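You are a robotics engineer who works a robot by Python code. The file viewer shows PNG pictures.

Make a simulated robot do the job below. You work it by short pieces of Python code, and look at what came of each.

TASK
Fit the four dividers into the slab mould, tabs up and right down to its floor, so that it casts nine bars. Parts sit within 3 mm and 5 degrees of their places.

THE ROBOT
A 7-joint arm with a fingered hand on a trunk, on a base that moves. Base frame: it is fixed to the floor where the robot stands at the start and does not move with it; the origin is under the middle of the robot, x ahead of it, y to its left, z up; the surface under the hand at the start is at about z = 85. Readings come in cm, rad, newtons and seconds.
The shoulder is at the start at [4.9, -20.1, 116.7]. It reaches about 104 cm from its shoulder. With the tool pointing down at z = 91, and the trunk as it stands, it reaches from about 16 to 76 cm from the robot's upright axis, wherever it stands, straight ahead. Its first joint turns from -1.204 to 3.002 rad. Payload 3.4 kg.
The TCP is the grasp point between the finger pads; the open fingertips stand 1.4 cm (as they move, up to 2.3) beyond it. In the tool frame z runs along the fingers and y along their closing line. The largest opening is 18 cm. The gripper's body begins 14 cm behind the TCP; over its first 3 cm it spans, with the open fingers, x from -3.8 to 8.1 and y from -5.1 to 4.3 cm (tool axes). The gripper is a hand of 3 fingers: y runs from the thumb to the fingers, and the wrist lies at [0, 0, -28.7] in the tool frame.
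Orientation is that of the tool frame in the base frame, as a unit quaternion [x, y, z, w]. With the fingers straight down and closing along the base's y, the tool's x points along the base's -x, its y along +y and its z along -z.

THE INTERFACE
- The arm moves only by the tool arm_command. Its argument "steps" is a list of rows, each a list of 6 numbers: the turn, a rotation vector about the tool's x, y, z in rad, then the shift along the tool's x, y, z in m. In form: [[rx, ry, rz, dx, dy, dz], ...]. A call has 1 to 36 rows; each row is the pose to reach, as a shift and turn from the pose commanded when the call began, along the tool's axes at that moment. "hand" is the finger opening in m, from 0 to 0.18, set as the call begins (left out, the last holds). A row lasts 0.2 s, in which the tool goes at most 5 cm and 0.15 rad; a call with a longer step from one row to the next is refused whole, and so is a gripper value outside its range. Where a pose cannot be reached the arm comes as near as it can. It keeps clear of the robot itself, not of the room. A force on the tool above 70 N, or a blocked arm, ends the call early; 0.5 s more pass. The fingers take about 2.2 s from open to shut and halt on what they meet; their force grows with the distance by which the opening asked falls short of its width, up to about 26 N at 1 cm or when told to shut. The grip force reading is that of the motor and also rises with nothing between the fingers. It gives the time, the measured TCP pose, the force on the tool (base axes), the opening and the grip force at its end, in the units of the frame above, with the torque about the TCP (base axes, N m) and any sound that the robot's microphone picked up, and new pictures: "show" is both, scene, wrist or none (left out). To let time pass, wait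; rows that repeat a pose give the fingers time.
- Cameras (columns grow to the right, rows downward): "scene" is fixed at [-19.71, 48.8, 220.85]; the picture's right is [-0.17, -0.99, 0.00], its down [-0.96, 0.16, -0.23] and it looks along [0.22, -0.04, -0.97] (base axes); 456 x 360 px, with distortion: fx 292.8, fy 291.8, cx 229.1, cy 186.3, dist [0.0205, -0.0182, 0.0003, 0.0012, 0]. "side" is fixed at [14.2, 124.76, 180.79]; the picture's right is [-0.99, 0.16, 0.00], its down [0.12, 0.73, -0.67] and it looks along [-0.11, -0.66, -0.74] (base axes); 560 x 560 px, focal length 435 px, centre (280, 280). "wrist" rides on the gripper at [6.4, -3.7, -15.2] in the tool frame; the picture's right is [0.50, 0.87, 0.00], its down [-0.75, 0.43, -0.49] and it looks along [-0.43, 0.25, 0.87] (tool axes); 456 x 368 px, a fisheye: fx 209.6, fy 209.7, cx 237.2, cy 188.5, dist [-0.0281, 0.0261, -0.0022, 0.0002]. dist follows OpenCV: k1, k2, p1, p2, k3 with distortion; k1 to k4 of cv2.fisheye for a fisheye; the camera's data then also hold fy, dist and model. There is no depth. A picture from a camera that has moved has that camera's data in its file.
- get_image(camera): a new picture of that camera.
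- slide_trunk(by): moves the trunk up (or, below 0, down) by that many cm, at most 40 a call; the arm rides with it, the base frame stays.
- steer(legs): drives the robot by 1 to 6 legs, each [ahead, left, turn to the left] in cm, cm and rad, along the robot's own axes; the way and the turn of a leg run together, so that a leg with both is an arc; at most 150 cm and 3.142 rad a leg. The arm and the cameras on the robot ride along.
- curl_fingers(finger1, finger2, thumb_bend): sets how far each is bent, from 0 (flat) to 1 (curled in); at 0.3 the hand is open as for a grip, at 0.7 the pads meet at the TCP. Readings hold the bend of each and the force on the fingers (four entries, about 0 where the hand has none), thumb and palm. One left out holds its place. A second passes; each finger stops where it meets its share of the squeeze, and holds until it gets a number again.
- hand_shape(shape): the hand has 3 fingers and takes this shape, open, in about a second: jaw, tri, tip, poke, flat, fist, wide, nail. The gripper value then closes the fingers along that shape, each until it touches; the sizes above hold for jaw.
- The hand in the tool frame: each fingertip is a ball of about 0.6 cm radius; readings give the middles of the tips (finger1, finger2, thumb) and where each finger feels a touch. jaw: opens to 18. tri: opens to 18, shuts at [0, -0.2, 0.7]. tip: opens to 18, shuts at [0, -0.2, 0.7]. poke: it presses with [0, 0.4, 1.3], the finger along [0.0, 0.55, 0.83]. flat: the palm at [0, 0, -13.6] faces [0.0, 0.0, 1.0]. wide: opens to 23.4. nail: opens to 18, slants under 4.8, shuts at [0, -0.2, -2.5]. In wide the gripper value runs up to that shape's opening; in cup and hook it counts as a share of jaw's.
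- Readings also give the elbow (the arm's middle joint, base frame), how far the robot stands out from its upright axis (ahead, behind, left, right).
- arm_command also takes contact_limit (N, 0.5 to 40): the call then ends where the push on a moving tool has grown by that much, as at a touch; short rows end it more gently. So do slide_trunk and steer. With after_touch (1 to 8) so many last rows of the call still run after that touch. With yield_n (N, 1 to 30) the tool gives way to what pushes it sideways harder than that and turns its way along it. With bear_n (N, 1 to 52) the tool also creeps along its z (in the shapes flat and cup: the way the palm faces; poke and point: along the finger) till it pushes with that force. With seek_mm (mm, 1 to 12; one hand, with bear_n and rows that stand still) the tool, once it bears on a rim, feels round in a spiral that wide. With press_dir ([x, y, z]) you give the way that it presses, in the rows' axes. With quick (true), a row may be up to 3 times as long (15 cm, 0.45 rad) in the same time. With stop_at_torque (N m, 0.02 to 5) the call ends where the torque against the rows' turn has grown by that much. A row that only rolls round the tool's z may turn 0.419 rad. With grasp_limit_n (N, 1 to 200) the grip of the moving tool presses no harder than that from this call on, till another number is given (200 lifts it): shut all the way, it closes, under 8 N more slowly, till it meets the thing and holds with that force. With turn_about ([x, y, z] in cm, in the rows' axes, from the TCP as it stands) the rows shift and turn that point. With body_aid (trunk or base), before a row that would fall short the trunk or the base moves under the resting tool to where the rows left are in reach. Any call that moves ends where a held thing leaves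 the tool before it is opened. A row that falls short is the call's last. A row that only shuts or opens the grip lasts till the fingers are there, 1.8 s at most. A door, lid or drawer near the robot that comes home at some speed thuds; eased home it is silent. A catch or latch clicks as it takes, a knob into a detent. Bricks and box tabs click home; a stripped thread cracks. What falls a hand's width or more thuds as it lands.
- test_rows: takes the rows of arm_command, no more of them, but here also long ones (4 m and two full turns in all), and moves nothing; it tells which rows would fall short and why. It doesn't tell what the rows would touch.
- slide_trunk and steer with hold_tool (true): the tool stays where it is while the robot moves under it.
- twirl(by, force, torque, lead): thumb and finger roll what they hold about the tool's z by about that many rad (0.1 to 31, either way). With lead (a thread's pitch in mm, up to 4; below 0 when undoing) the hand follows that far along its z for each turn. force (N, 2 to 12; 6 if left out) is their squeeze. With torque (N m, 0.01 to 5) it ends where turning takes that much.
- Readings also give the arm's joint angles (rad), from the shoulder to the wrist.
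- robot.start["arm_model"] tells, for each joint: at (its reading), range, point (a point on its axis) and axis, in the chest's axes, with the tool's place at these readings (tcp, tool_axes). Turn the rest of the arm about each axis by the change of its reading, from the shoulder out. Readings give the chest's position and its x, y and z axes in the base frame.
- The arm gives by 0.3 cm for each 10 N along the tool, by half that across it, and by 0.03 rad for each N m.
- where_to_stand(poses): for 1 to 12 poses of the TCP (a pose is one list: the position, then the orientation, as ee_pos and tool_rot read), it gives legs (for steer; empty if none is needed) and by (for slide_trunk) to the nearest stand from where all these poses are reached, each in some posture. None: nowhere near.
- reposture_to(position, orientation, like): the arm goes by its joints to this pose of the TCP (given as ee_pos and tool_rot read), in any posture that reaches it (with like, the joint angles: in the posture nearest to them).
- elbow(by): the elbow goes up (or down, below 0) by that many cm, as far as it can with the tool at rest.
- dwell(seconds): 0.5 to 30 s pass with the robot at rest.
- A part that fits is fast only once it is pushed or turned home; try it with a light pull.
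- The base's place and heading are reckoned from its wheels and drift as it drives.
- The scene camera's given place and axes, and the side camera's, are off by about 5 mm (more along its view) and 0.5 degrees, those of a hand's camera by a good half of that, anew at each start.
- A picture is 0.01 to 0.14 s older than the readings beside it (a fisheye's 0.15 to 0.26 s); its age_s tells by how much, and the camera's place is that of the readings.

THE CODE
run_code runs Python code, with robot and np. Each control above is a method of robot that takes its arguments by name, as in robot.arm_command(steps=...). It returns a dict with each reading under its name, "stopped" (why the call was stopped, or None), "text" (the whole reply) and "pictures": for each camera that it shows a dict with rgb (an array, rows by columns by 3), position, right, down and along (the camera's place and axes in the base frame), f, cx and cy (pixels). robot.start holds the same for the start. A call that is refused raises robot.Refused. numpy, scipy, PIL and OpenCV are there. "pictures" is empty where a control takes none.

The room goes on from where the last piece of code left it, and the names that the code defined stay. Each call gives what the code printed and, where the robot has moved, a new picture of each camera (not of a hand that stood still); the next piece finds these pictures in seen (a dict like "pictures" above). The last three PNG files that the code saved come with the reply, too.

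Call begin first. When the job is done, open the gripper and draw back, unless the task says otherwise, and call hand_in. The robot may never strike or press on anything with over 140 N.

Request:
begin()

```text
The code runs in /workdir/runs/start0.
time: 0.0
ee_pos: [45.98, -5.71, 108.39]
tool_rot: [0.0, 1.0, 0.0, 0.001]
contact_force: [-0.3, -0.1, 0.5]
wrist_torque: [-0.01, -0.01, 0.01]
finger_gap: 17.98
gripper_force: 0.1
shape: jaw
bend: [0.3, 0.3, 0.3]
finger forces: [0.1, 0.0, 0.1, 0.0, 0.0, 0.0]
fingertips: [[8.31, 4.76, 0.71], [-8.31, 4.79, 0.72], [-0.07, -9.63, 0.7]]
joint angles: [1.751, 0.546, -1.047, 2.11, 1.948, -2.011, 0.094]
elbow: [38.73, -37.6, 121.26]
trunk travel left (down, up): [-27.5, 26.7]
robot x, y, heading: [0.09, 0.15, -0.0]
stands out: [55.2, 25.6, 23.8, 46.1]
chest position: [3.34, -0.42, 116.86]
chest axes: [[0.9951, 0.0003, -0.0992], [0.0, 1.0, 0.0033], [0.0992, -0.0033, 0.9951]]
at 0 s; pictures: scene, wrist, side
```

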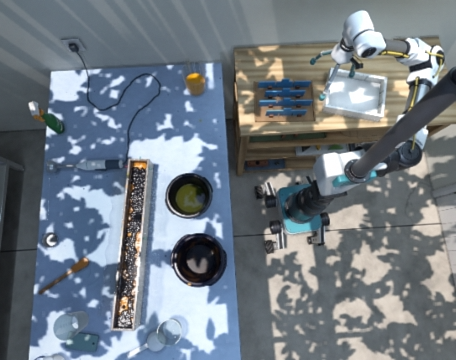

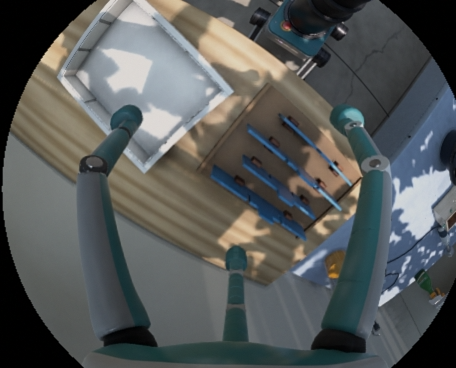

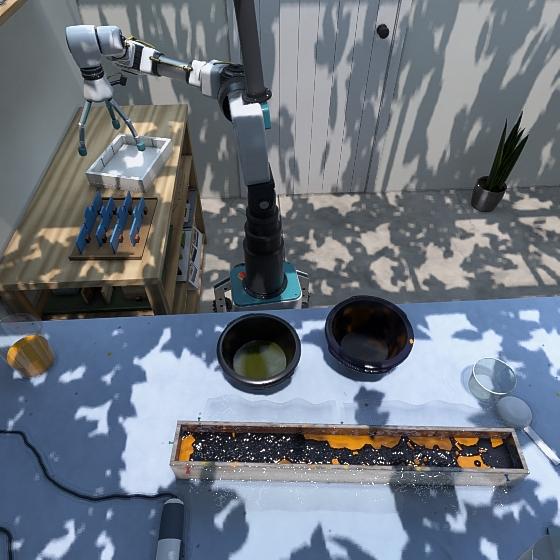

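```python
import cv2, numpy as np
from PIL import Image
print(robot.start.keys())
for k,v in robot.start['pictures'].items():
    print(k, {a:(b if a!='rgb' else b.shape) for a,b in v.items()})
print(robot.start['arm_model'])
def crop(p, box, s, name):
    im = p['rgb'] if isinstance(p,dict) else p
    x0,y0,x1,y1=box
    c=cv2.resize(im[y0:y1,x0:x1],None,fx=s,fy=s,interpolation=cv2.INTER_CUBIC)
    Image.fromarray(c).save(name)
P=robot.start['pictures']
crop(P['scene'],(235,40,415,150),6,'a.png')
crop(P['side'],(50,110,200,280),6,'b.png')
crop(P['wrist'],(40,0,400,280),3,'c.png')
```

```text
dict_keys(['stopped', 'text', 'time', 'ee_pos', 'tool_rot', 'contact_force', 'wrist_torque', 'finger_gap', 'gripper_force', 'shape', 'bend', 'finger forces', 'fingertips', 'joint angles', 'elbow', 'trunk travel left (down, up)', 'robot x, y, heading', 'stands out', 'chest position', 'chest axes', 'pictures', 'arm_model'])
scene {'position': array([-19.71,  48.8 , 220.85]), 'right': array([-0.1678, -0.9858,  0.    ]), 'down': array([-0.9605,  0.1634, -0.2254]), 'along': array([ 0.2222, -0.0378, -0.9743]), 'f': 292.8, 'cx': 229.1, 'cy': 186.3, 'fy': 291.8, 'dist': array([ 0.0205, -0.0182,  0.0003,  0.0012,  0.    ]), 'model': 'radial', 'age_s': 0.078, 'rgb': (360, 456, 3)}
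wrist {'position': array([ 39.65,  -9.47, 123.61]), 'right': array([-0.4993,  0.8665,  0.0012]), 'down': array([0.754 , 0.4338, 0.4932]), 'along': array([ 0.4268,  0.2472, -0.8699]), 'f': 209.6, 'cx': 237.2, 'cy': 188.5, 'fy': 209.7, 'dist': array([-0.0281,  0.0261, -0.0022,  0.0002]), 'model': 'fisheye', 'age_s': 0.194, 'rgb': (368, 456, 3)}
side {'position': array([ 14.2 , 124.76, 180.79]), 'right': array([-0.9863,  0.1647,  0.    ]), 'down': array([ 0.1225,  0.7338, -0.6683]), 'along': array([-0.1101, -0.6591, -0.7439]), 'f': 434.9, 'cx': 280.0, 'cy': 280.0, 'age_s': 0.09, 'rgb': (560, 560, 3)}
{'at': [1.74987, 0.54716, -1.04807, 2.10993, 1.94709, -2.00992, 0.09477], 'range': [[-1.15192, 2.96706], [-0.40143, 2.56563], [-2.56563, 2.56563], [0.03491, 2.51327], [-2.86234, 2.86234], [-2.00713, 2.00713], [-3.00197, 3.00197]], 'point': [[1.59, -12.22, 0.07], [1.58, -19.71, 0.1], [11.28, -25.71, 1.91], [35.03, -37.34, 7.96], [36.46, -27.28, 13.98], [39.94, -4.83, 24.53], [40.5, -4.86, 19.05]], 'axis': [[-0.0003, -1.0, 0.0033], [0.1815, -0.0033, -0.9834], [0.8397, -0.52, 0.1567], [-0.4128, -0.4236, 0.8063], [-0.1282, 0.9035, 0.409], [0.9904, 0.0948, 0.101], [0.102, -0.0058, -0.9948]], 'slides': [False, False, False, False, False, False, False], 'tcp': [42.87, -4.99, -4.05], 'tool_axes': [[-0.9948, -0.0001, -0.102], [0.0004, 1.0, -0.0058], [0.102, -0.0058, -0.9948]]}
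at 0 s; pictures: a.png, b.png, c.png
```

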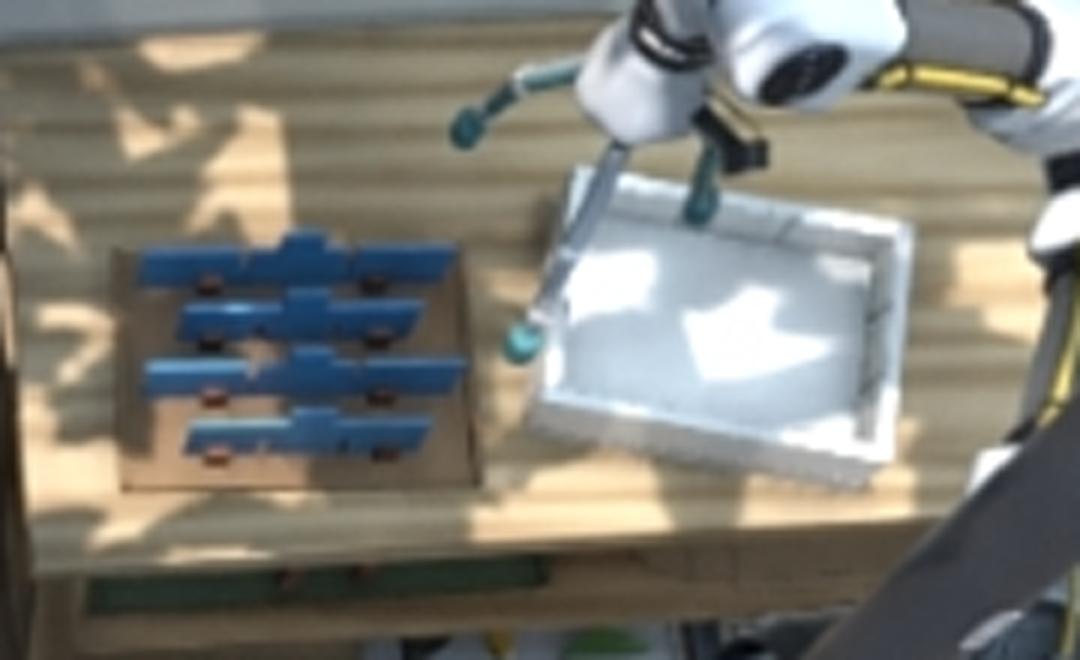

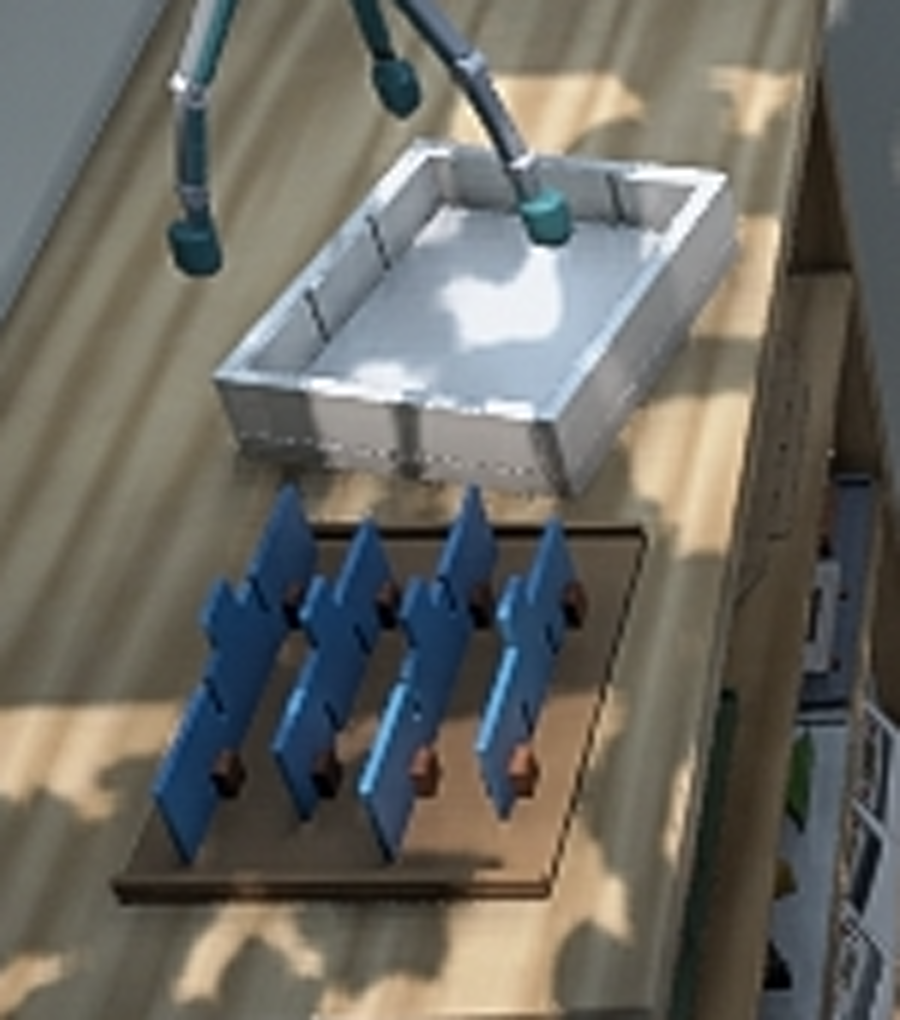

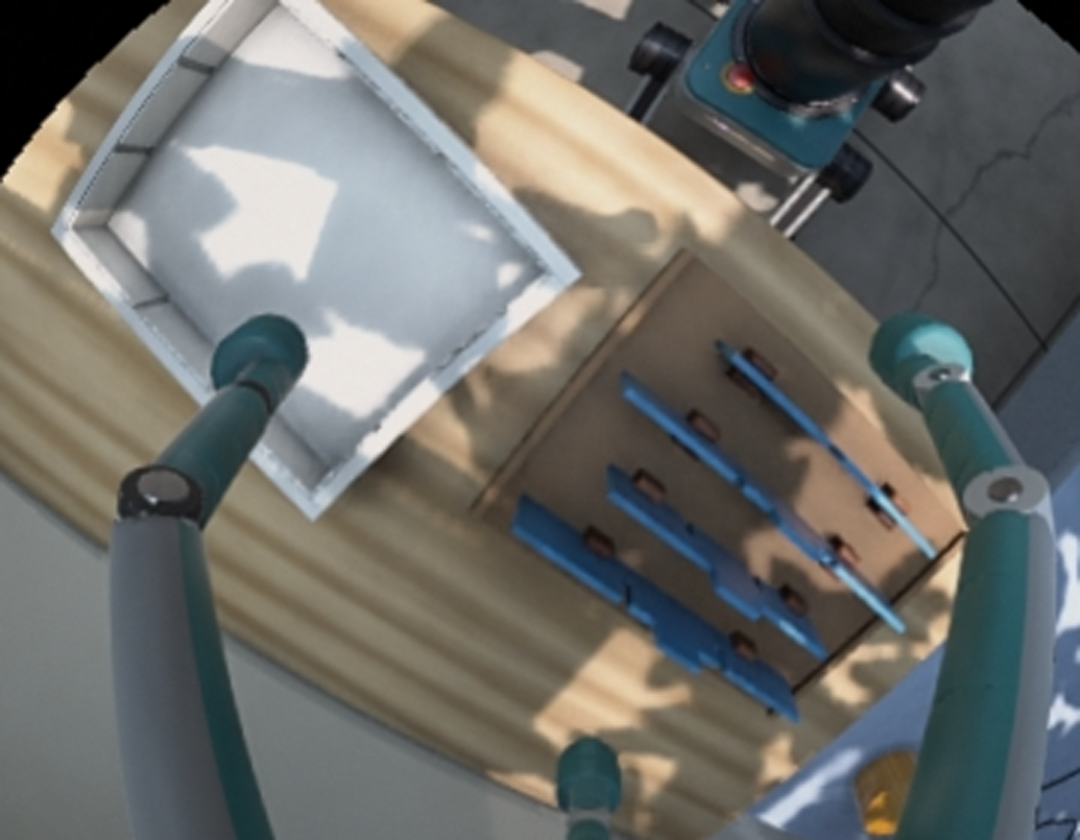

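```python
from scipy.spatial.transform import Rotation as Rot
from scipy.optimize import least_squares
import time
def camR(p):
    R=np.array([p['right'],p['down'],p['along']],float)
    U,S,Vt=np.linalg.svd(R); return U@Vt
def proj(p,X):
    X=np.atleast_2d(np.array(X,float))
    c=(X-p['position'])@camR(p).T
    fx=p['f']; fy=p.get('fy',fx)
    m=p.get('model')
    if m=='fisheye':
        r=np.hypot(c[:,0],c[:,1]); th=np.arctan2(r,c[:,2]); k=p['dist']
        td=th*(1+k[0]*th**2+k[1]*th**4+k[2]*th**6+k[3]*th**8)
        s=td/np.maximum(r,1e-9)
        return np.c_[fx*c[:,0]*s+p['cx'],fy*c[:,1]*s+p['cy']]
    x=c[:,0]/c[:,2]; y=c[:,1]/c[:,2]
    if m=='radial':
        k1,k2,p1,p2,k3=p['dist']; r2=x*x+y*y; g=1+k1*r2+k2*r2**2+k3*r2**3
        x,y=x*g+2*p1*x*y+p2*(r2+2*x*x), y*g+p1*(r2+2*y*y)+2*p2*x*y
    return np.c_[fx*x+p['cx'],fy*y+p['cy']]
def ray(p,uv):
    fx=p['f']; fy=p.get('fy',fx); m=p.get('model')
    x=(uv[0]-p['cx'])/fx; y=(uv[1]-p['cy'])/fy
    if m=='fisheye':
        td=np.hypot(x,y); k=p['dist']; th=td
        for i in range(30): th=td/(1+k[0]*th**2+k[1]*th**4+k[2]*th**6+k[3]*th**8)
        d=np.array([np.sin(th)*x/td,np.sin(th)*y/td,np.cos(th)])
    else:
        if m=='radial':
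            K=np.array([[fx,0,p['cx']],[0,fy,p['cy']],[0,0,1.]])
            x,y=cv2.undistortPoints(np.array([[uv]],float),K,np.array(p['dist']))[0,0]
        d=np.array([x,y,1.]); d/=np.linalg.norm(d)
    return camR(p).T@d
def onz(p,uv,z):
    d=ray(p,uv); o=np.array(p['position']); return o+d*(z-o[2])/d[2]
def tri(obs):
    A=np.zeros((3,3)); b=np.zeros(3)
    for p,uv in obs:
        d=ray(p,uv); M=np.eye(3)-np.outer(d,d); A+=M; b+=M@p['position']
    X=np.linalg.solve(A,b)
    return X,[np.round(proj(p,X)[0]-uv,1) for p,uv in obs]
np.set_printoptions(precision=3,suppress=True,linewidth=160)
sc=lambda u,v:(235+(u+.5)/6-.5,40+(v+.5)/6-.5)
sd=lambda u,v:(50+(u+.5)/6-.5,110+(v+.5)/6-.5)
wr=lambda u,v:(40+(u+.5)/3-.5,(v+.5)/3-.5)
print('mould far-left',tri([(P['scene'],sc(577,168)),(P['side'],sd(215,378)),(P['wrist'],wr(314,518))]))
print('mould near-left',tri([(P['scene'],sc(530,400)),(P['side'],sd(556,424)),(P['wrist'],wr(581,274))]))
print('mould far-right',tri([(P['scene'],sc(915,222)),(P['side'],sd(418,141)),(P['wrist'],wr(52,232))]))
print('mould near-right',tri([(P['scene'],sc(893,460)),(P['side'],sd(728,173))]))
print('d1 left top',tri([(P['scene'],sc(140,250)),(P['side'],sd(155,795)),(P['wrist'],wr(797,720))]))
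print('d1 right top',tri([(P['scene'],sc(457,247)),(P['side'],sd(290,483)),(P['wrist'],wr(513,530))]))
print('d3 left top',tri([(P['scene'],sc(146,364)),(P['side'],sd(364,790)),(P['wrist'],wr(903,631))]))
print('d3 right top',tri([(P['scene'],sc(468,361)),(P['side'],sd(474,483)),(P['wrist'],wr(623,392))]))
print('d4 left top',tri([(P['scene'],sc(187,424)),(P['side'],sd(480,748)),(P['wrist'],wr(934,556))]))
print('d4 right top',tri([(P['scene'],sc(433,421)),(P['side'],sd(553,518)),(P['wrist'],wr(720,350))]))
print('rack corner',tri([(P['scene'],sc(480,484)),(P['side'],sd(645,528)),(P['wrist'],wr(688,252))]))
```

```text
mould far-left (array([ 60.974, -16.456,  91.447]), [array([0.5, 0.6]), array([-0.9, -0.1]), array([0.8, 0.7])])
mould near-left (array([41.209, -8.538, 91.023]), [array([2. , 0.5]), array([-1.6,  0.8]), array([3.8, 1.5])])
mould far-right (array([ 51.25 , -41.947,  91.677]), [array([-0.3,  0.7]), array([-1. , -0.2]), array([-0.4, -0.7])])
mould near-right (array([ 30.93 , -34.135,  91.906]), [array([-0.1,  0.6]), array([-0.7, -0.3])])
d1 left top (array([59.697, 20.169, 90.904]), [array([1.3, 1.1]), array([-1.9,  1. ]), array([1.2, 1.4])])
d1 right top (array([55.627, -5.224, 91.294]), [array([0.8, 0.5]), array([-1.3,  0.1]), array([1.4, 0.3])])
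d3 left top (array([49.337, 21.724, 91.104]), [array([1.3, 1.1]), array([-2. ,  0.9]), array([1.3, 1.2])])
d3 right top (array([45.526, -3.872, 91.003]), [array([0.8, 0.6]), array([-1.5,  0.2]), array([ 1.7, -0.1])])
d4 left top (array([43.72 , 19.449, 91.024]), [array([1.2, 0.8]), array([-1.6,  1. ]), array([1.4, 1.2])])
d4 right top (array([41.029, -0.364, 90.419]), [array([1.3, 0.6]), array([-1.3,  0.7]), array([2.1, 1.3])])
rack corner (array([36.929, -4.268, 86.299]), [array([0.9, 0.3]), array([-1.4,  0.6]), array([ 1.9, -0.5])])
at 0 s; pictures: none, as the robot has not moved
```

```python
import pickle
S={'r':robot.start}
def Rdown(yaw):  # yaw in degrees about base z from the start orientation
    return Rot.from_euler('z',yaw,degrees=True)*Rot.from_quat([0,1,0,0])
def cur():
    r=S['r']; return np.array(r['ee_pos'],float),Rot.from_quat(r['tool_rot'])
def yaw_of(R):
    return np.degrees((R*Rot.from_quat([0,1,0,0]).inv()).as_rotvec())
def rows_to(pos,R,step=3.0,astep=0.12,frm=None,hold=0):
    p0,R0=frm if frm is not None else cur()
    d=R0.inv().apply(np.array(pos,float)-p0); rv=(R0.inv()*R).as_rotvec()
    n=int(max(1,np.ceil(np.linalg.norm(d)/step),np.ceil(np.linalg.norm(rv)/astep)))
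    rows=[[float(x) for x in np.r_[rv*(i/n),d*(i/n)/100]] for i in range(1,n+1)]
    return rows+[rows[-1]]*hold
def rep(r,tag=''):
    S['r']=r
    R=Rot.from_quat(r['tool_rot'])
    print(tag,'t',r['time'],'pos',np.array(r['ee_pos']),'rot',np.round(yaw_of(R),2),'F',r['contact_force'],'T',r['wrist_torque'],'gap',r['finger_gap'],'gf',r['gripper_force'],'stop',r['stopped'], ('SOUND '+str(r.get('sound'))) if r.get('sound') else '')
    return r
def go(pos,R,step=3.0,astep=0.12,hold=0,**kw):
    rows=rows_to(pos,R,step,astep,hold=hold)
    assert len(rows)<=36,len(rows)
    return rep(robot.arm_command(steps=rows,**kw))
def test(pos,R):
    r=robot.test_rows(steps=rows_to(pos,R,5,0.15)); print(r['text'])
V={}
def snap(name,cam='wrist'):
    r=robot.get_image(camera=cam); p=r['pictures'][cam]
    p=dict(p); p['ee']=cur(); p['tips']=S['r'].get('fingertips'); V[name]=p; return p
for pos,y in [((46,-25,100),0),((46,-25,100),69),((46,-25,100),-111),((46,-25,100),-21),((46,-25,100),159),((50,8,98),81),((50,8,98),-99)]:
    print(pos,y); test(pos,Rdown(y))
```

```text
(46, -25, 100) 0
every row is in reach
fingertips at the last pose, as now bent (base frame): [[37.5, -20.1, 99.4], [54.1, -20.1, 99.3], [45.8, -34.5, 99.4]]
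(46, -25, 100) 69
every row is in reach
fingertips at the last pose, as now bent (base frame): [[38.3, -30.9, 99.4], [44.3, -15.4, 99.3], [54.8, -28.3, 99.3]]
(46, -25, 100) -111
every row is in reach
fingertips at the last pose, as now bent (base frame): [[53.3, -18.9, 99.3], [47.3, -34.4, 99.3], [36.8, -21.5, 99.4]]
(46, -25, 100) -21
every row is in reach
fingertips at the last pose, as now bent (base frame): [[39.8, -17.4, 99.4], [55.3, -23.4, 99.3], [42.4, -33.9, 99.4]]
(46, -25, 100) 159
would fall short: row 19 (row 19: joint 6, 7 at its end (1 is at the shoulder); short by 0.6 cm and 0.07 rad; another posture of the arm reaches the last pose; with body_aid the robot looks for a place from which the rows are in reach)
fingertips at the last pose, as now bent (base frame): [[51.8, -32.4, 99.3], [36.3, -26.4, 99.4], [49.2, -15.9, 99.3]]
(50, 8, 98) 81
every row is in reach
fingertips at the last pose, as now bent (base frame): [[43.8, 0.7, 97.3], [46.4, 17.1, 97.3], [59.3, 6.6, 97.3]]
(50, 8, 98) -99
every row is in reach
fingertips at the last pose, as now bent (base frame): [[55.8, 15.6, 97.3], [53.2, -0.8, 97.3], [40.3, 9.6, 97.3]]
at 0 s; pictures: scene, wrist, side
```

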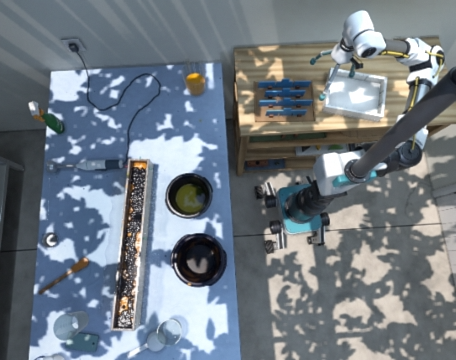

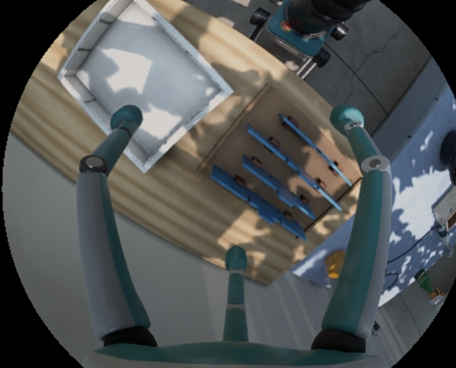

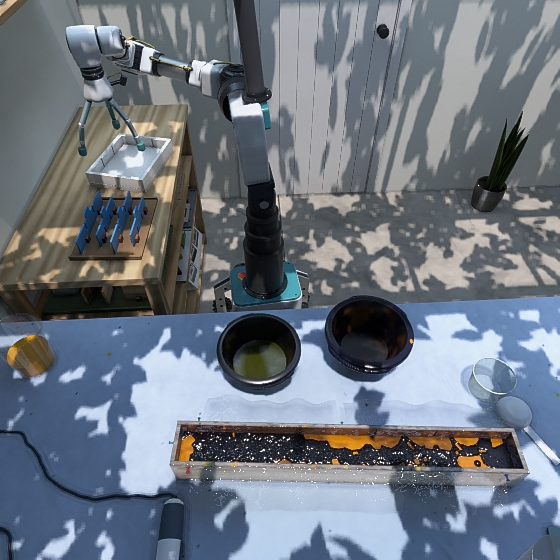

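```python
go((46,-25,106),Rdown(-21))
go((46,-25,98),Rdown(-21),hold=2)
print(S['r']['text'])
p=snap('m1'); crop(p,(0,0,456,368),3,'a.png')
```

```text
t 2.7 pos [ 45.79 -25.07 106.  ] rot [ -0.12   0.23 -21.09] F [-0.2, 0.6, -0.4] T [-0.01, 0.0, 0.01] gap 17.98 gf 0.0 stop None 
 t 3.8 pos [ 45.91 -25.07  98.23] rot [  0.     0.   -21.09] F [0.4, 1.0, 0.7] T [-0.04, -0.01, 0.03] gap 17.98 gf 0.0 stop None 
time: 3.8
ee_pos: [45.91, -25.07, 98.23]
tool_rot: [0.183, 0.983, 0.0, 0.0]
contact_force: [0.4, 1.0, 0.7]
mean force: [0.54, 0.2, -0.23]
wrist_torque: [-0.04, -0.01, 0.03]
finger_gap: 17.98
gripper_force: 0.0
shape: jaw
bend: [0.3, 0.3, 0.3]
finger forces: [0.0, 0.0, 0.1, 0.0, 0.0, 0.1]
fingertips: [[8.31, 4.76, 0.71], [-8.31, 4.79, 0.72], [-0.07, -9.63, 0.7]]
joint angles: [1.772, 1.126, -1.389, 2.304, 1.792, -1.751, 0.0]
elbow: [23.91, -53.42, 120.22]
joints allow a turn about the tool's z of: [2.967, -2.967]
trunk travel left (down, up): [-28.2, 26.0]
robot x, y, heading: [0.09, 0.15, -0.0]
stands out: [56.2, 25.6, 23.8, 61.2]
chest position: [3.1, -0.55, 117.55]
chest axes: [[0.9958, 0.0005, -0.091], [0.0, 1.0, 0.005], [0.091, -0.005, 0.9958]]
at 4 s; pictures: scene, wrist, side, a.png
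```

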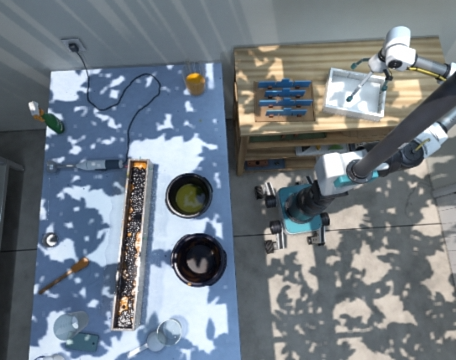

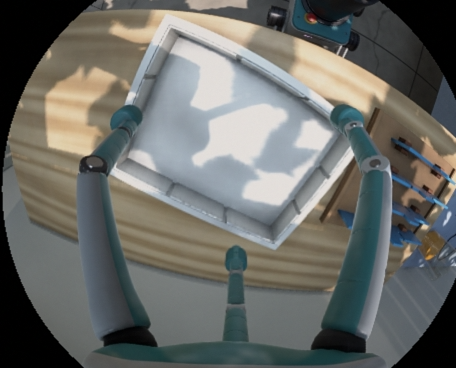

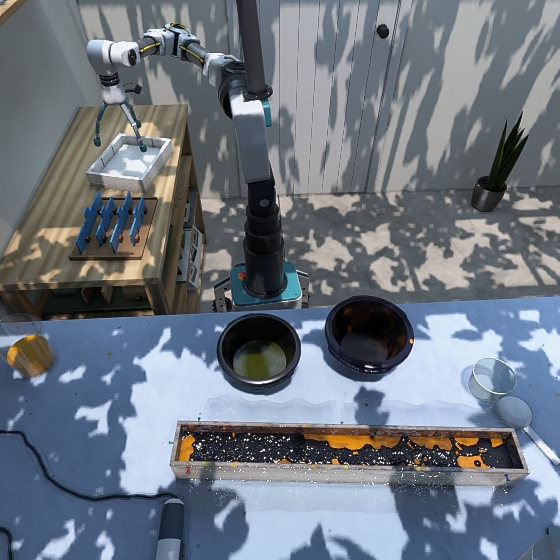

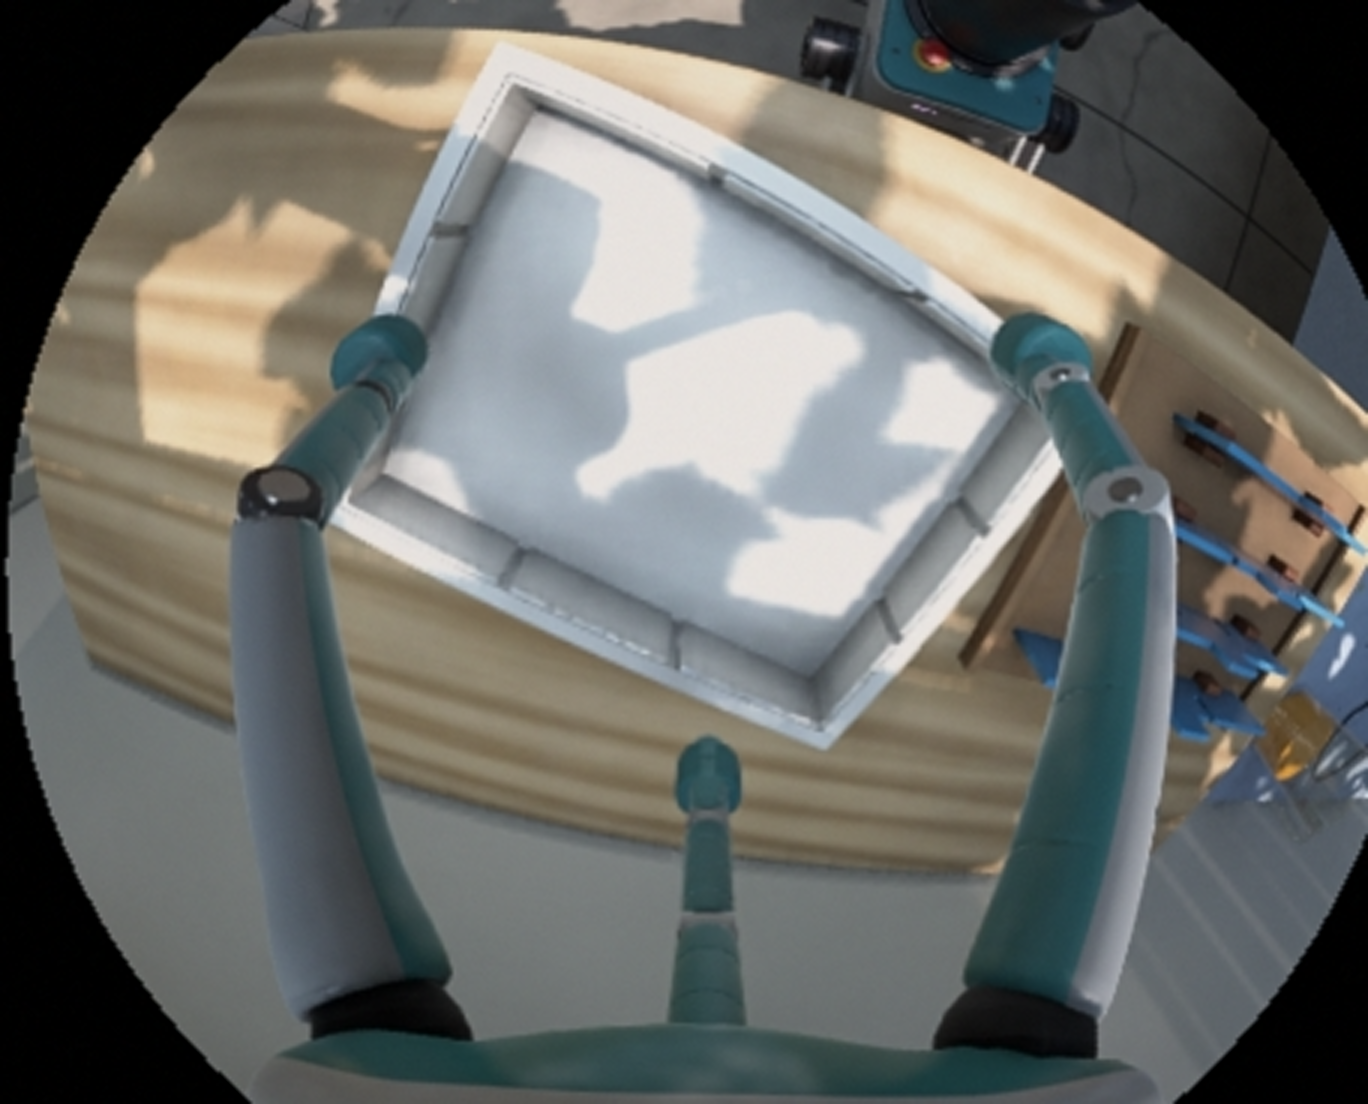

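```python
go((46,-25,98),Rdown(69),hold=3)
p=snap('m2'); crop(p,(60,0,400,300),4,'a.png')
go((46,-25,98),Rdown(-21))
go((46,-25,98),Rdown(-111),hold=3)
p=snap('m3'); crop(p,(60,0,400,300),4,'b.png')
print(S['r']['joint angles'])
```

```text
t 7.3 pos [ 46.16 -24.82  98.  ] rot [ 0.37 -0.12 69.22] F [0.5, -0.3, 0.2] T [0.01, -0.02, -0.02] gap 17.98 gf 0.0 stop None 
 t 10.6 pos [ 46.14 -25.06  97.81] rot [ -0.12  -0.12 -21.2 ] F [0.1, 0.5, -0.2] T [-0.01, -0.01, 0.04] gap 17.98 gf 0.1 stop None 
 t 14.0 pos [ 45.87 -24.87  98.09] rot [   0.27   -0.27 -110.62] F [-0.1, -0.3, -0.7] T [0.02, -0.02, -0.01] gap 17.98 gf 0.1 stop None 
[1.826, 1.126, -1.454, 2.311, 1.796, -1.719, 1.566]
at 14 s; pictures: scene, wrist, side, a.png, b.png
```

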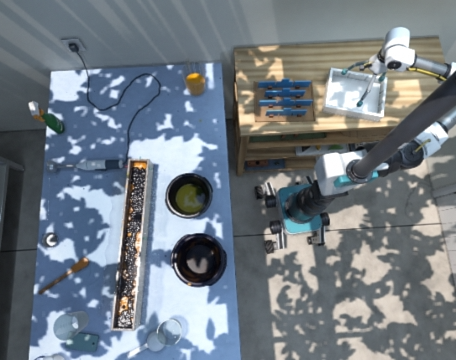

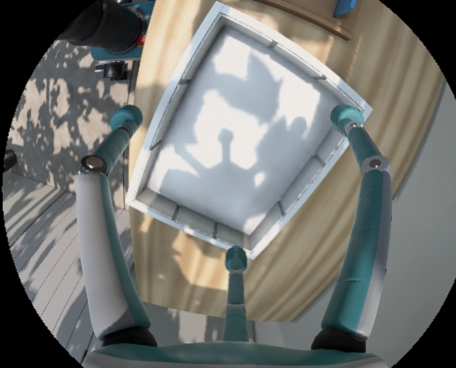

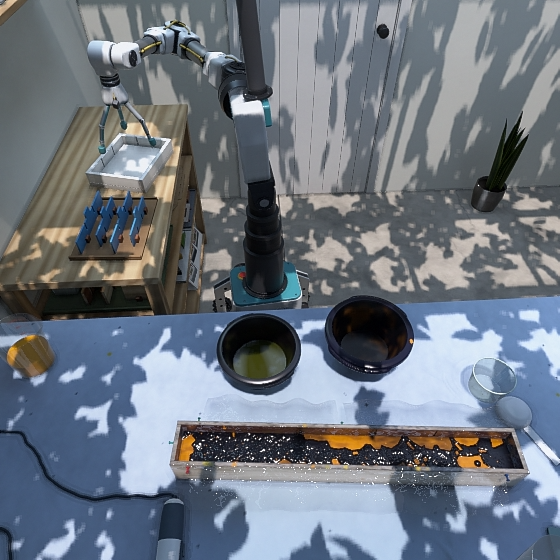

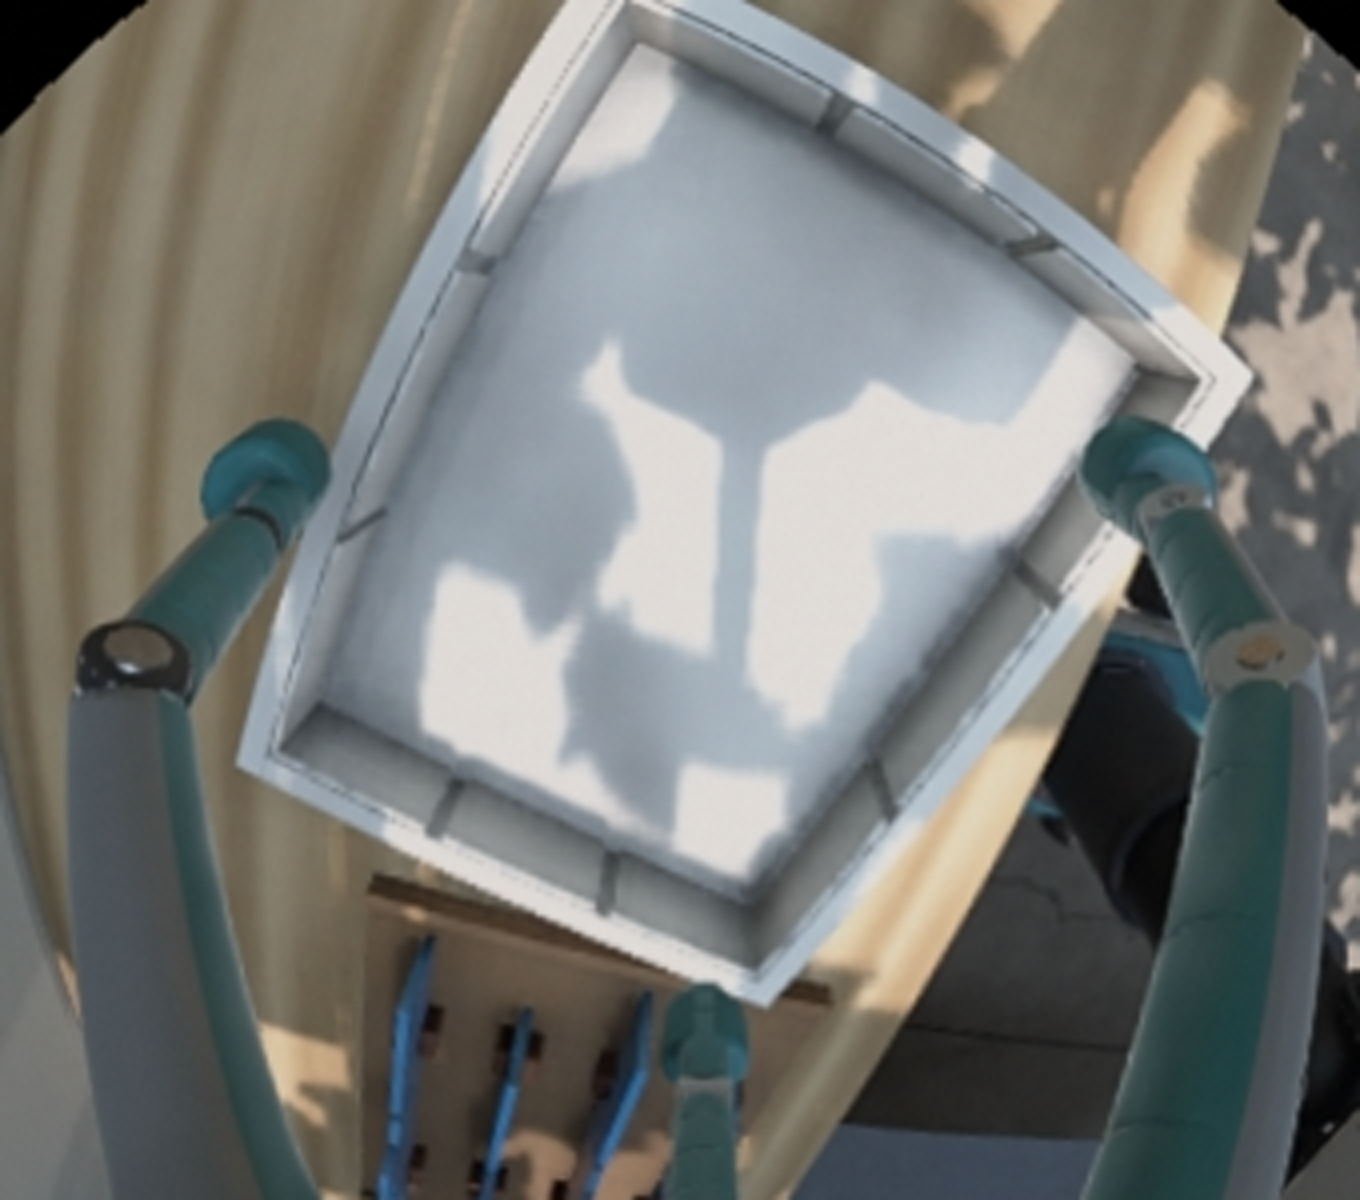

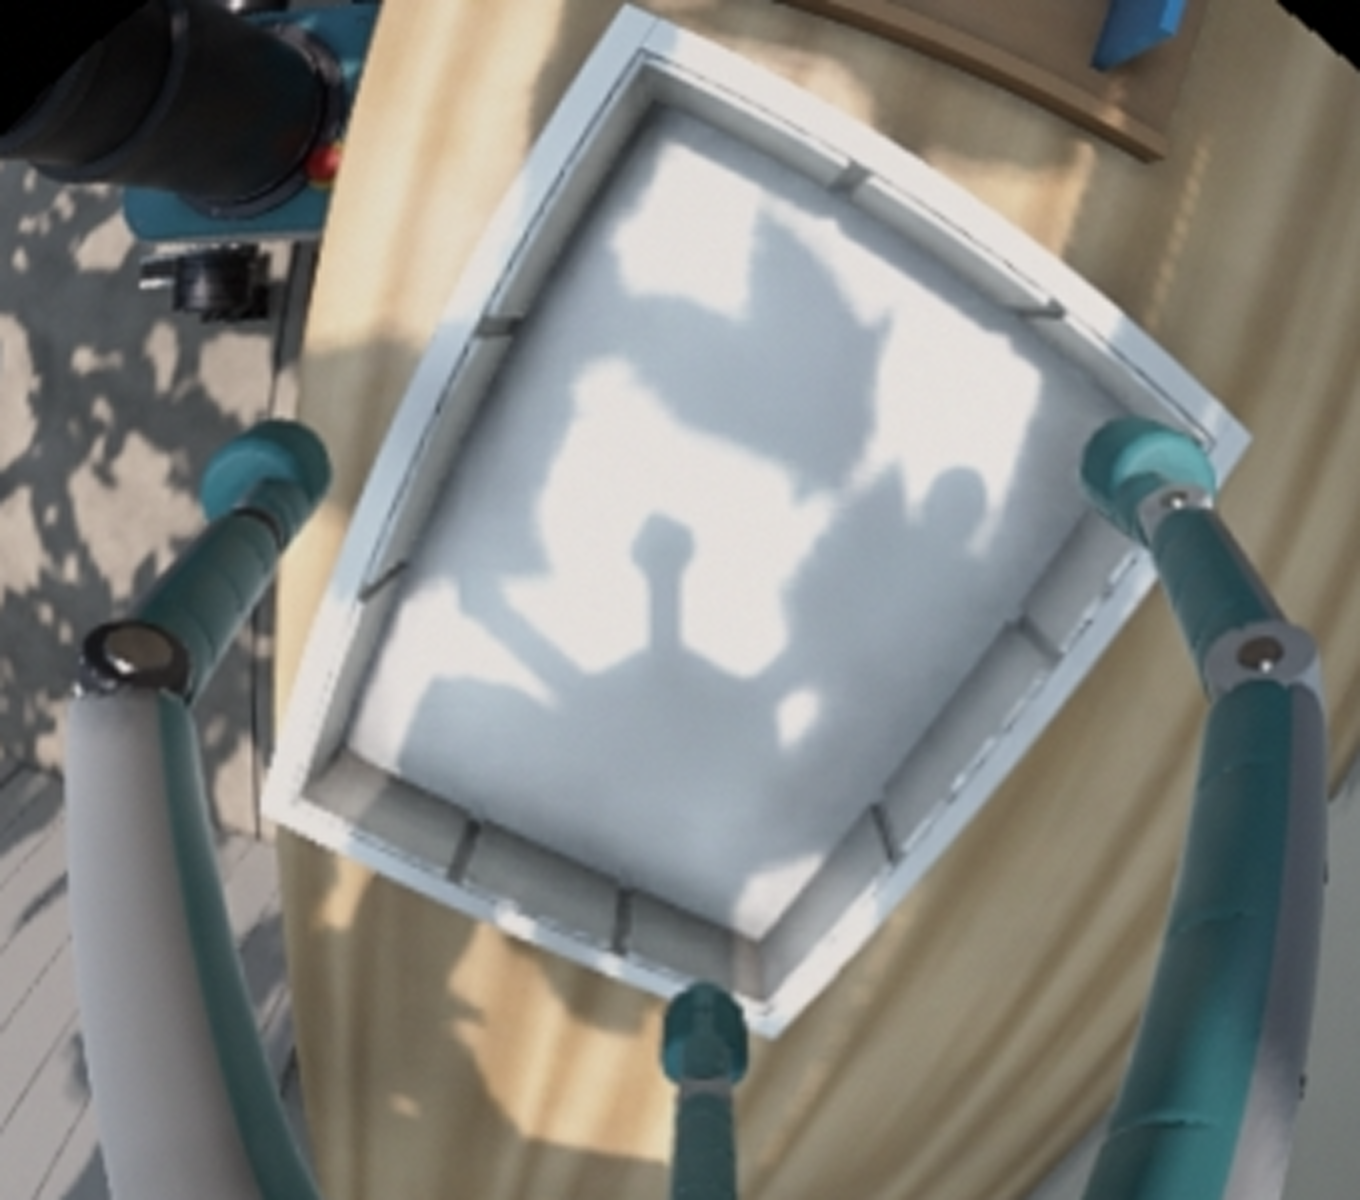

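```python
def tilt(R,ax,deg): return Rot.from_rotvec(np.radians(deg)*np.array(ax,float))*R
go((46,-25,101),Rdown(-60))
R=Rdown(-21)*Rot.from_rotvec(np.radians(28)*np.array([0.5,0.87,0]))
print(R.apply([-0.43,0.25,0.87]))
go((49,-24,103),R,hold=3)
p=snap('m4'); crop(p,(80,30,400,330),4,'a.png')
R=Rdown(-21)*Rot.from_rotvec(np.radians(-20)*np.array([0.5,0.87,0]))
print(R.apply([-0.43,0.25,0.87]))
go((46,-25,103),Rdown(-21))
test((43,-26,102),R)
```

```text
t 16.2 pos [ 45.94 -25.01 100.88] rot [ -0.12   0.12 -60.16] F [0.7, -0.1, -1.3] T [0.02, 0.0, -0.02] gap 17.98 gf 0.0 stop None 
[ 0.028  0.007 -1.002]
 t 18.3 pos [ 48.87 -24.06 102.83] rot [ -9.32  26.78 -20.84] F [-0.5, -0.7, 0.0] T [-0.03, -0.03, -0.02] gap 17.98 gf 0.1 stop None 
[ 0.756  0.121 -0.646]
 t 19.9 pos [ 46.21 -25.01 103.21] rot [  0.     0.   -20.87] F [-0.3, 0.6, -0.7] T [0.01, 0.02, 0.01] gap 17.98 gf 0.1 stop None 
would fall short: row 3 (row 3: joint 4 at its end (1 is at the shoulder); short by 1.2 cm and 0.122 rad; another posture of the arm reaches the last pose; with body_aid the robot looks for a place from which the rows are in reach)
fingertips at the last pose, as now bent (base frame): [[37.4, -18.4, 99.7], [52.1, -24.5, 104.6], [40.1, -34.8, 99.7]]
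at 20 s; pictures: scene, wrist, side, a.png
```

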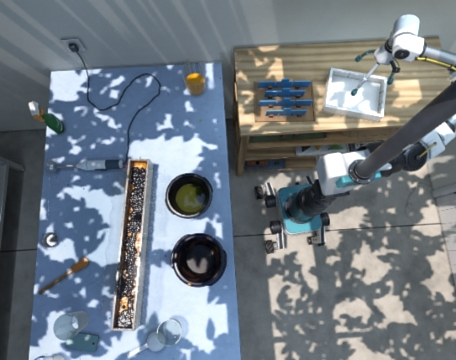

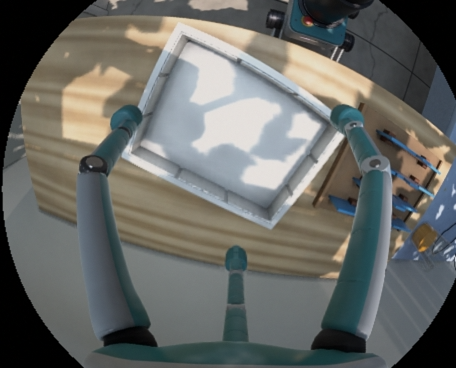

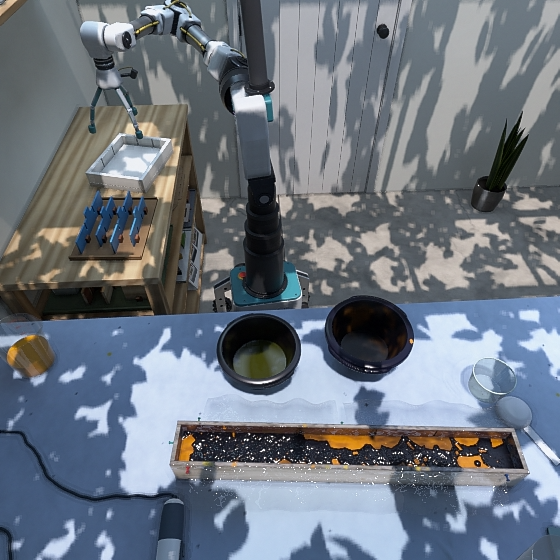

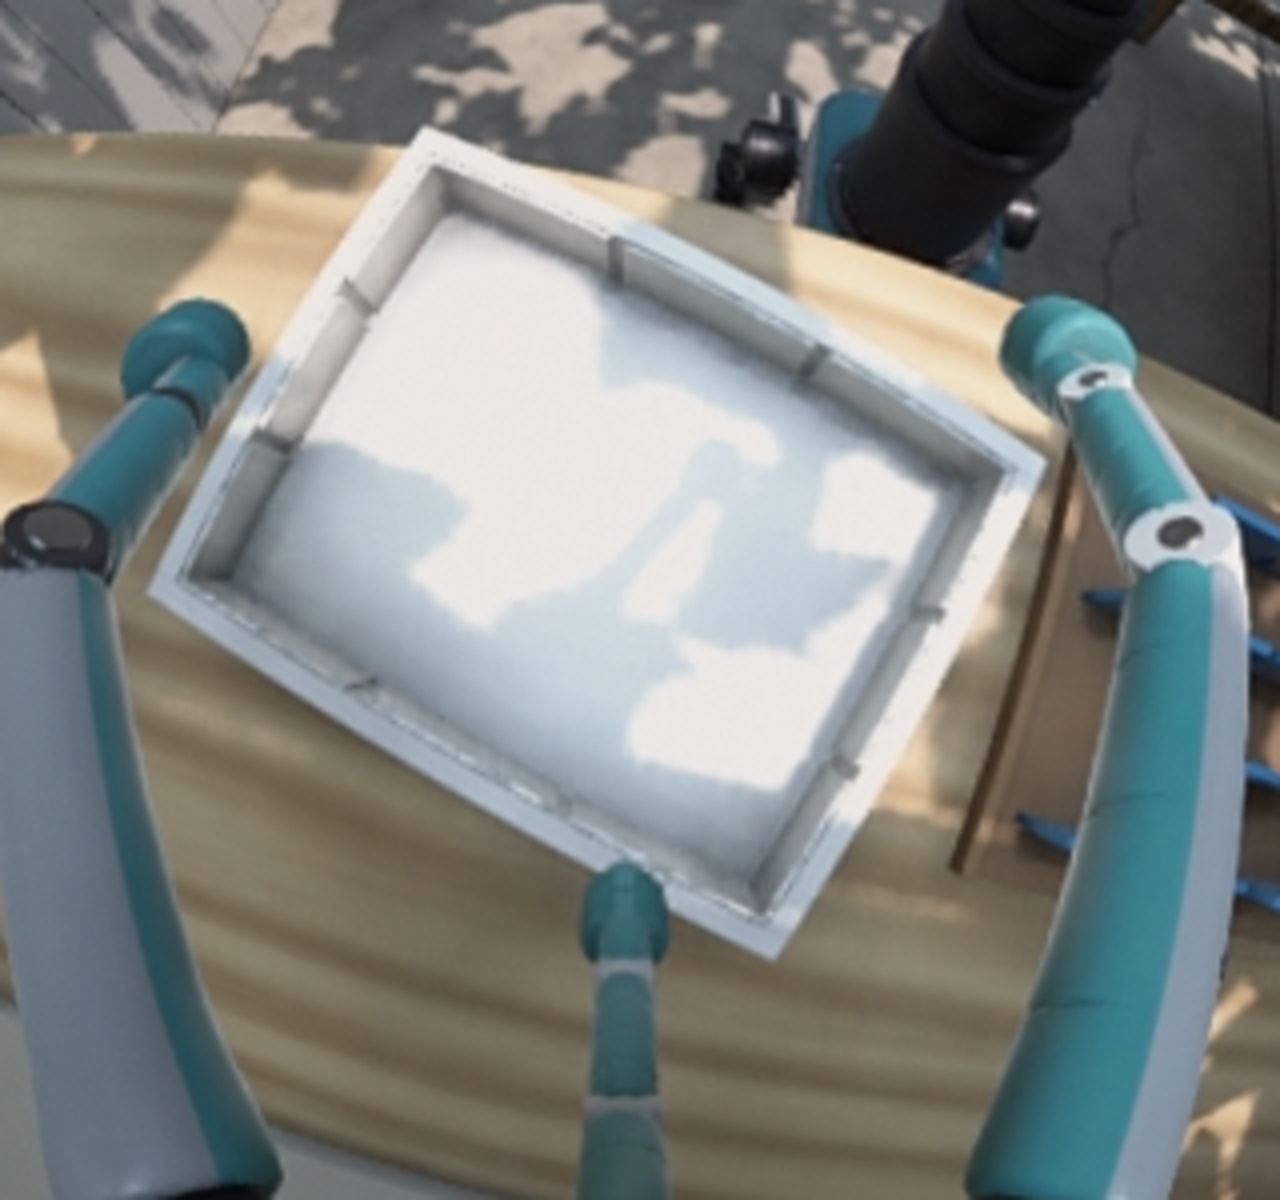

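```python
go((50,8,103),Rdown(-9))
go((50,8,99),Rdown(-9),hold=3)
p=snap('r1'); crop(p,(70,0,390,300),4,'a.png')
go((50,8,99),Rdown(-99),hold=3)
p=snap('r2'); crop(p,(70,0,390,300),4,'b.png')
go((50,8,99),Rdown(-9))
go((50,8,99),Rdown(81),hold=3)
p=snap('r3'); crop(p,(70,0,390,300),4,'c.png')
print(S['r']['joint angles'])
```

```text
t 22.8 pos [ 49.53   8.08 102.73] rot [-0.23  0.   -8.72] F [0.2, 0.0, -0.8] T [0.02, -0.03, 0.0] gap 17.98 gf 0.1 stop None 
 t 24.0 pos [50.14  8.16 99.06] rot [-0.11  0.11 -8.95] F [-0.5, -0.7, -0.8] T [-0.01, -0.02, 0.01] gap 17.98 gf 0.0 stop None 
 t 27.4 pos [50.11  7.74 99.38] rot [  0.13   0.39 -99.08] F [-0.3, 0.7, 0.6] T [0.0, -0.02, 0.0] gap 17.98 gf 0.0 stop None 
 t 30.8 pos [50.14  8.16 98.8 ] rot [ 0.11 -0.23 -9.29] F [-0.1, -0.2, -0.5] T [0.01, 0.02, 0.01] gap 17.98 gf 0.0 stop None 
 t 34.2 pos [49.99  7.99 99.12] rot [ 0.    0.   81.24] F [-0.3, 0.1, -0.4] T [0.02, 0.01, 0.01] gap 17.98 gf 0.1 stop None 
[1.82, 0.279, -1.541, 1.887, 1.759, -1.595, -1.375]
at 34 s; pictures: scene, wrist, side, a.png, b.png, c.png
```

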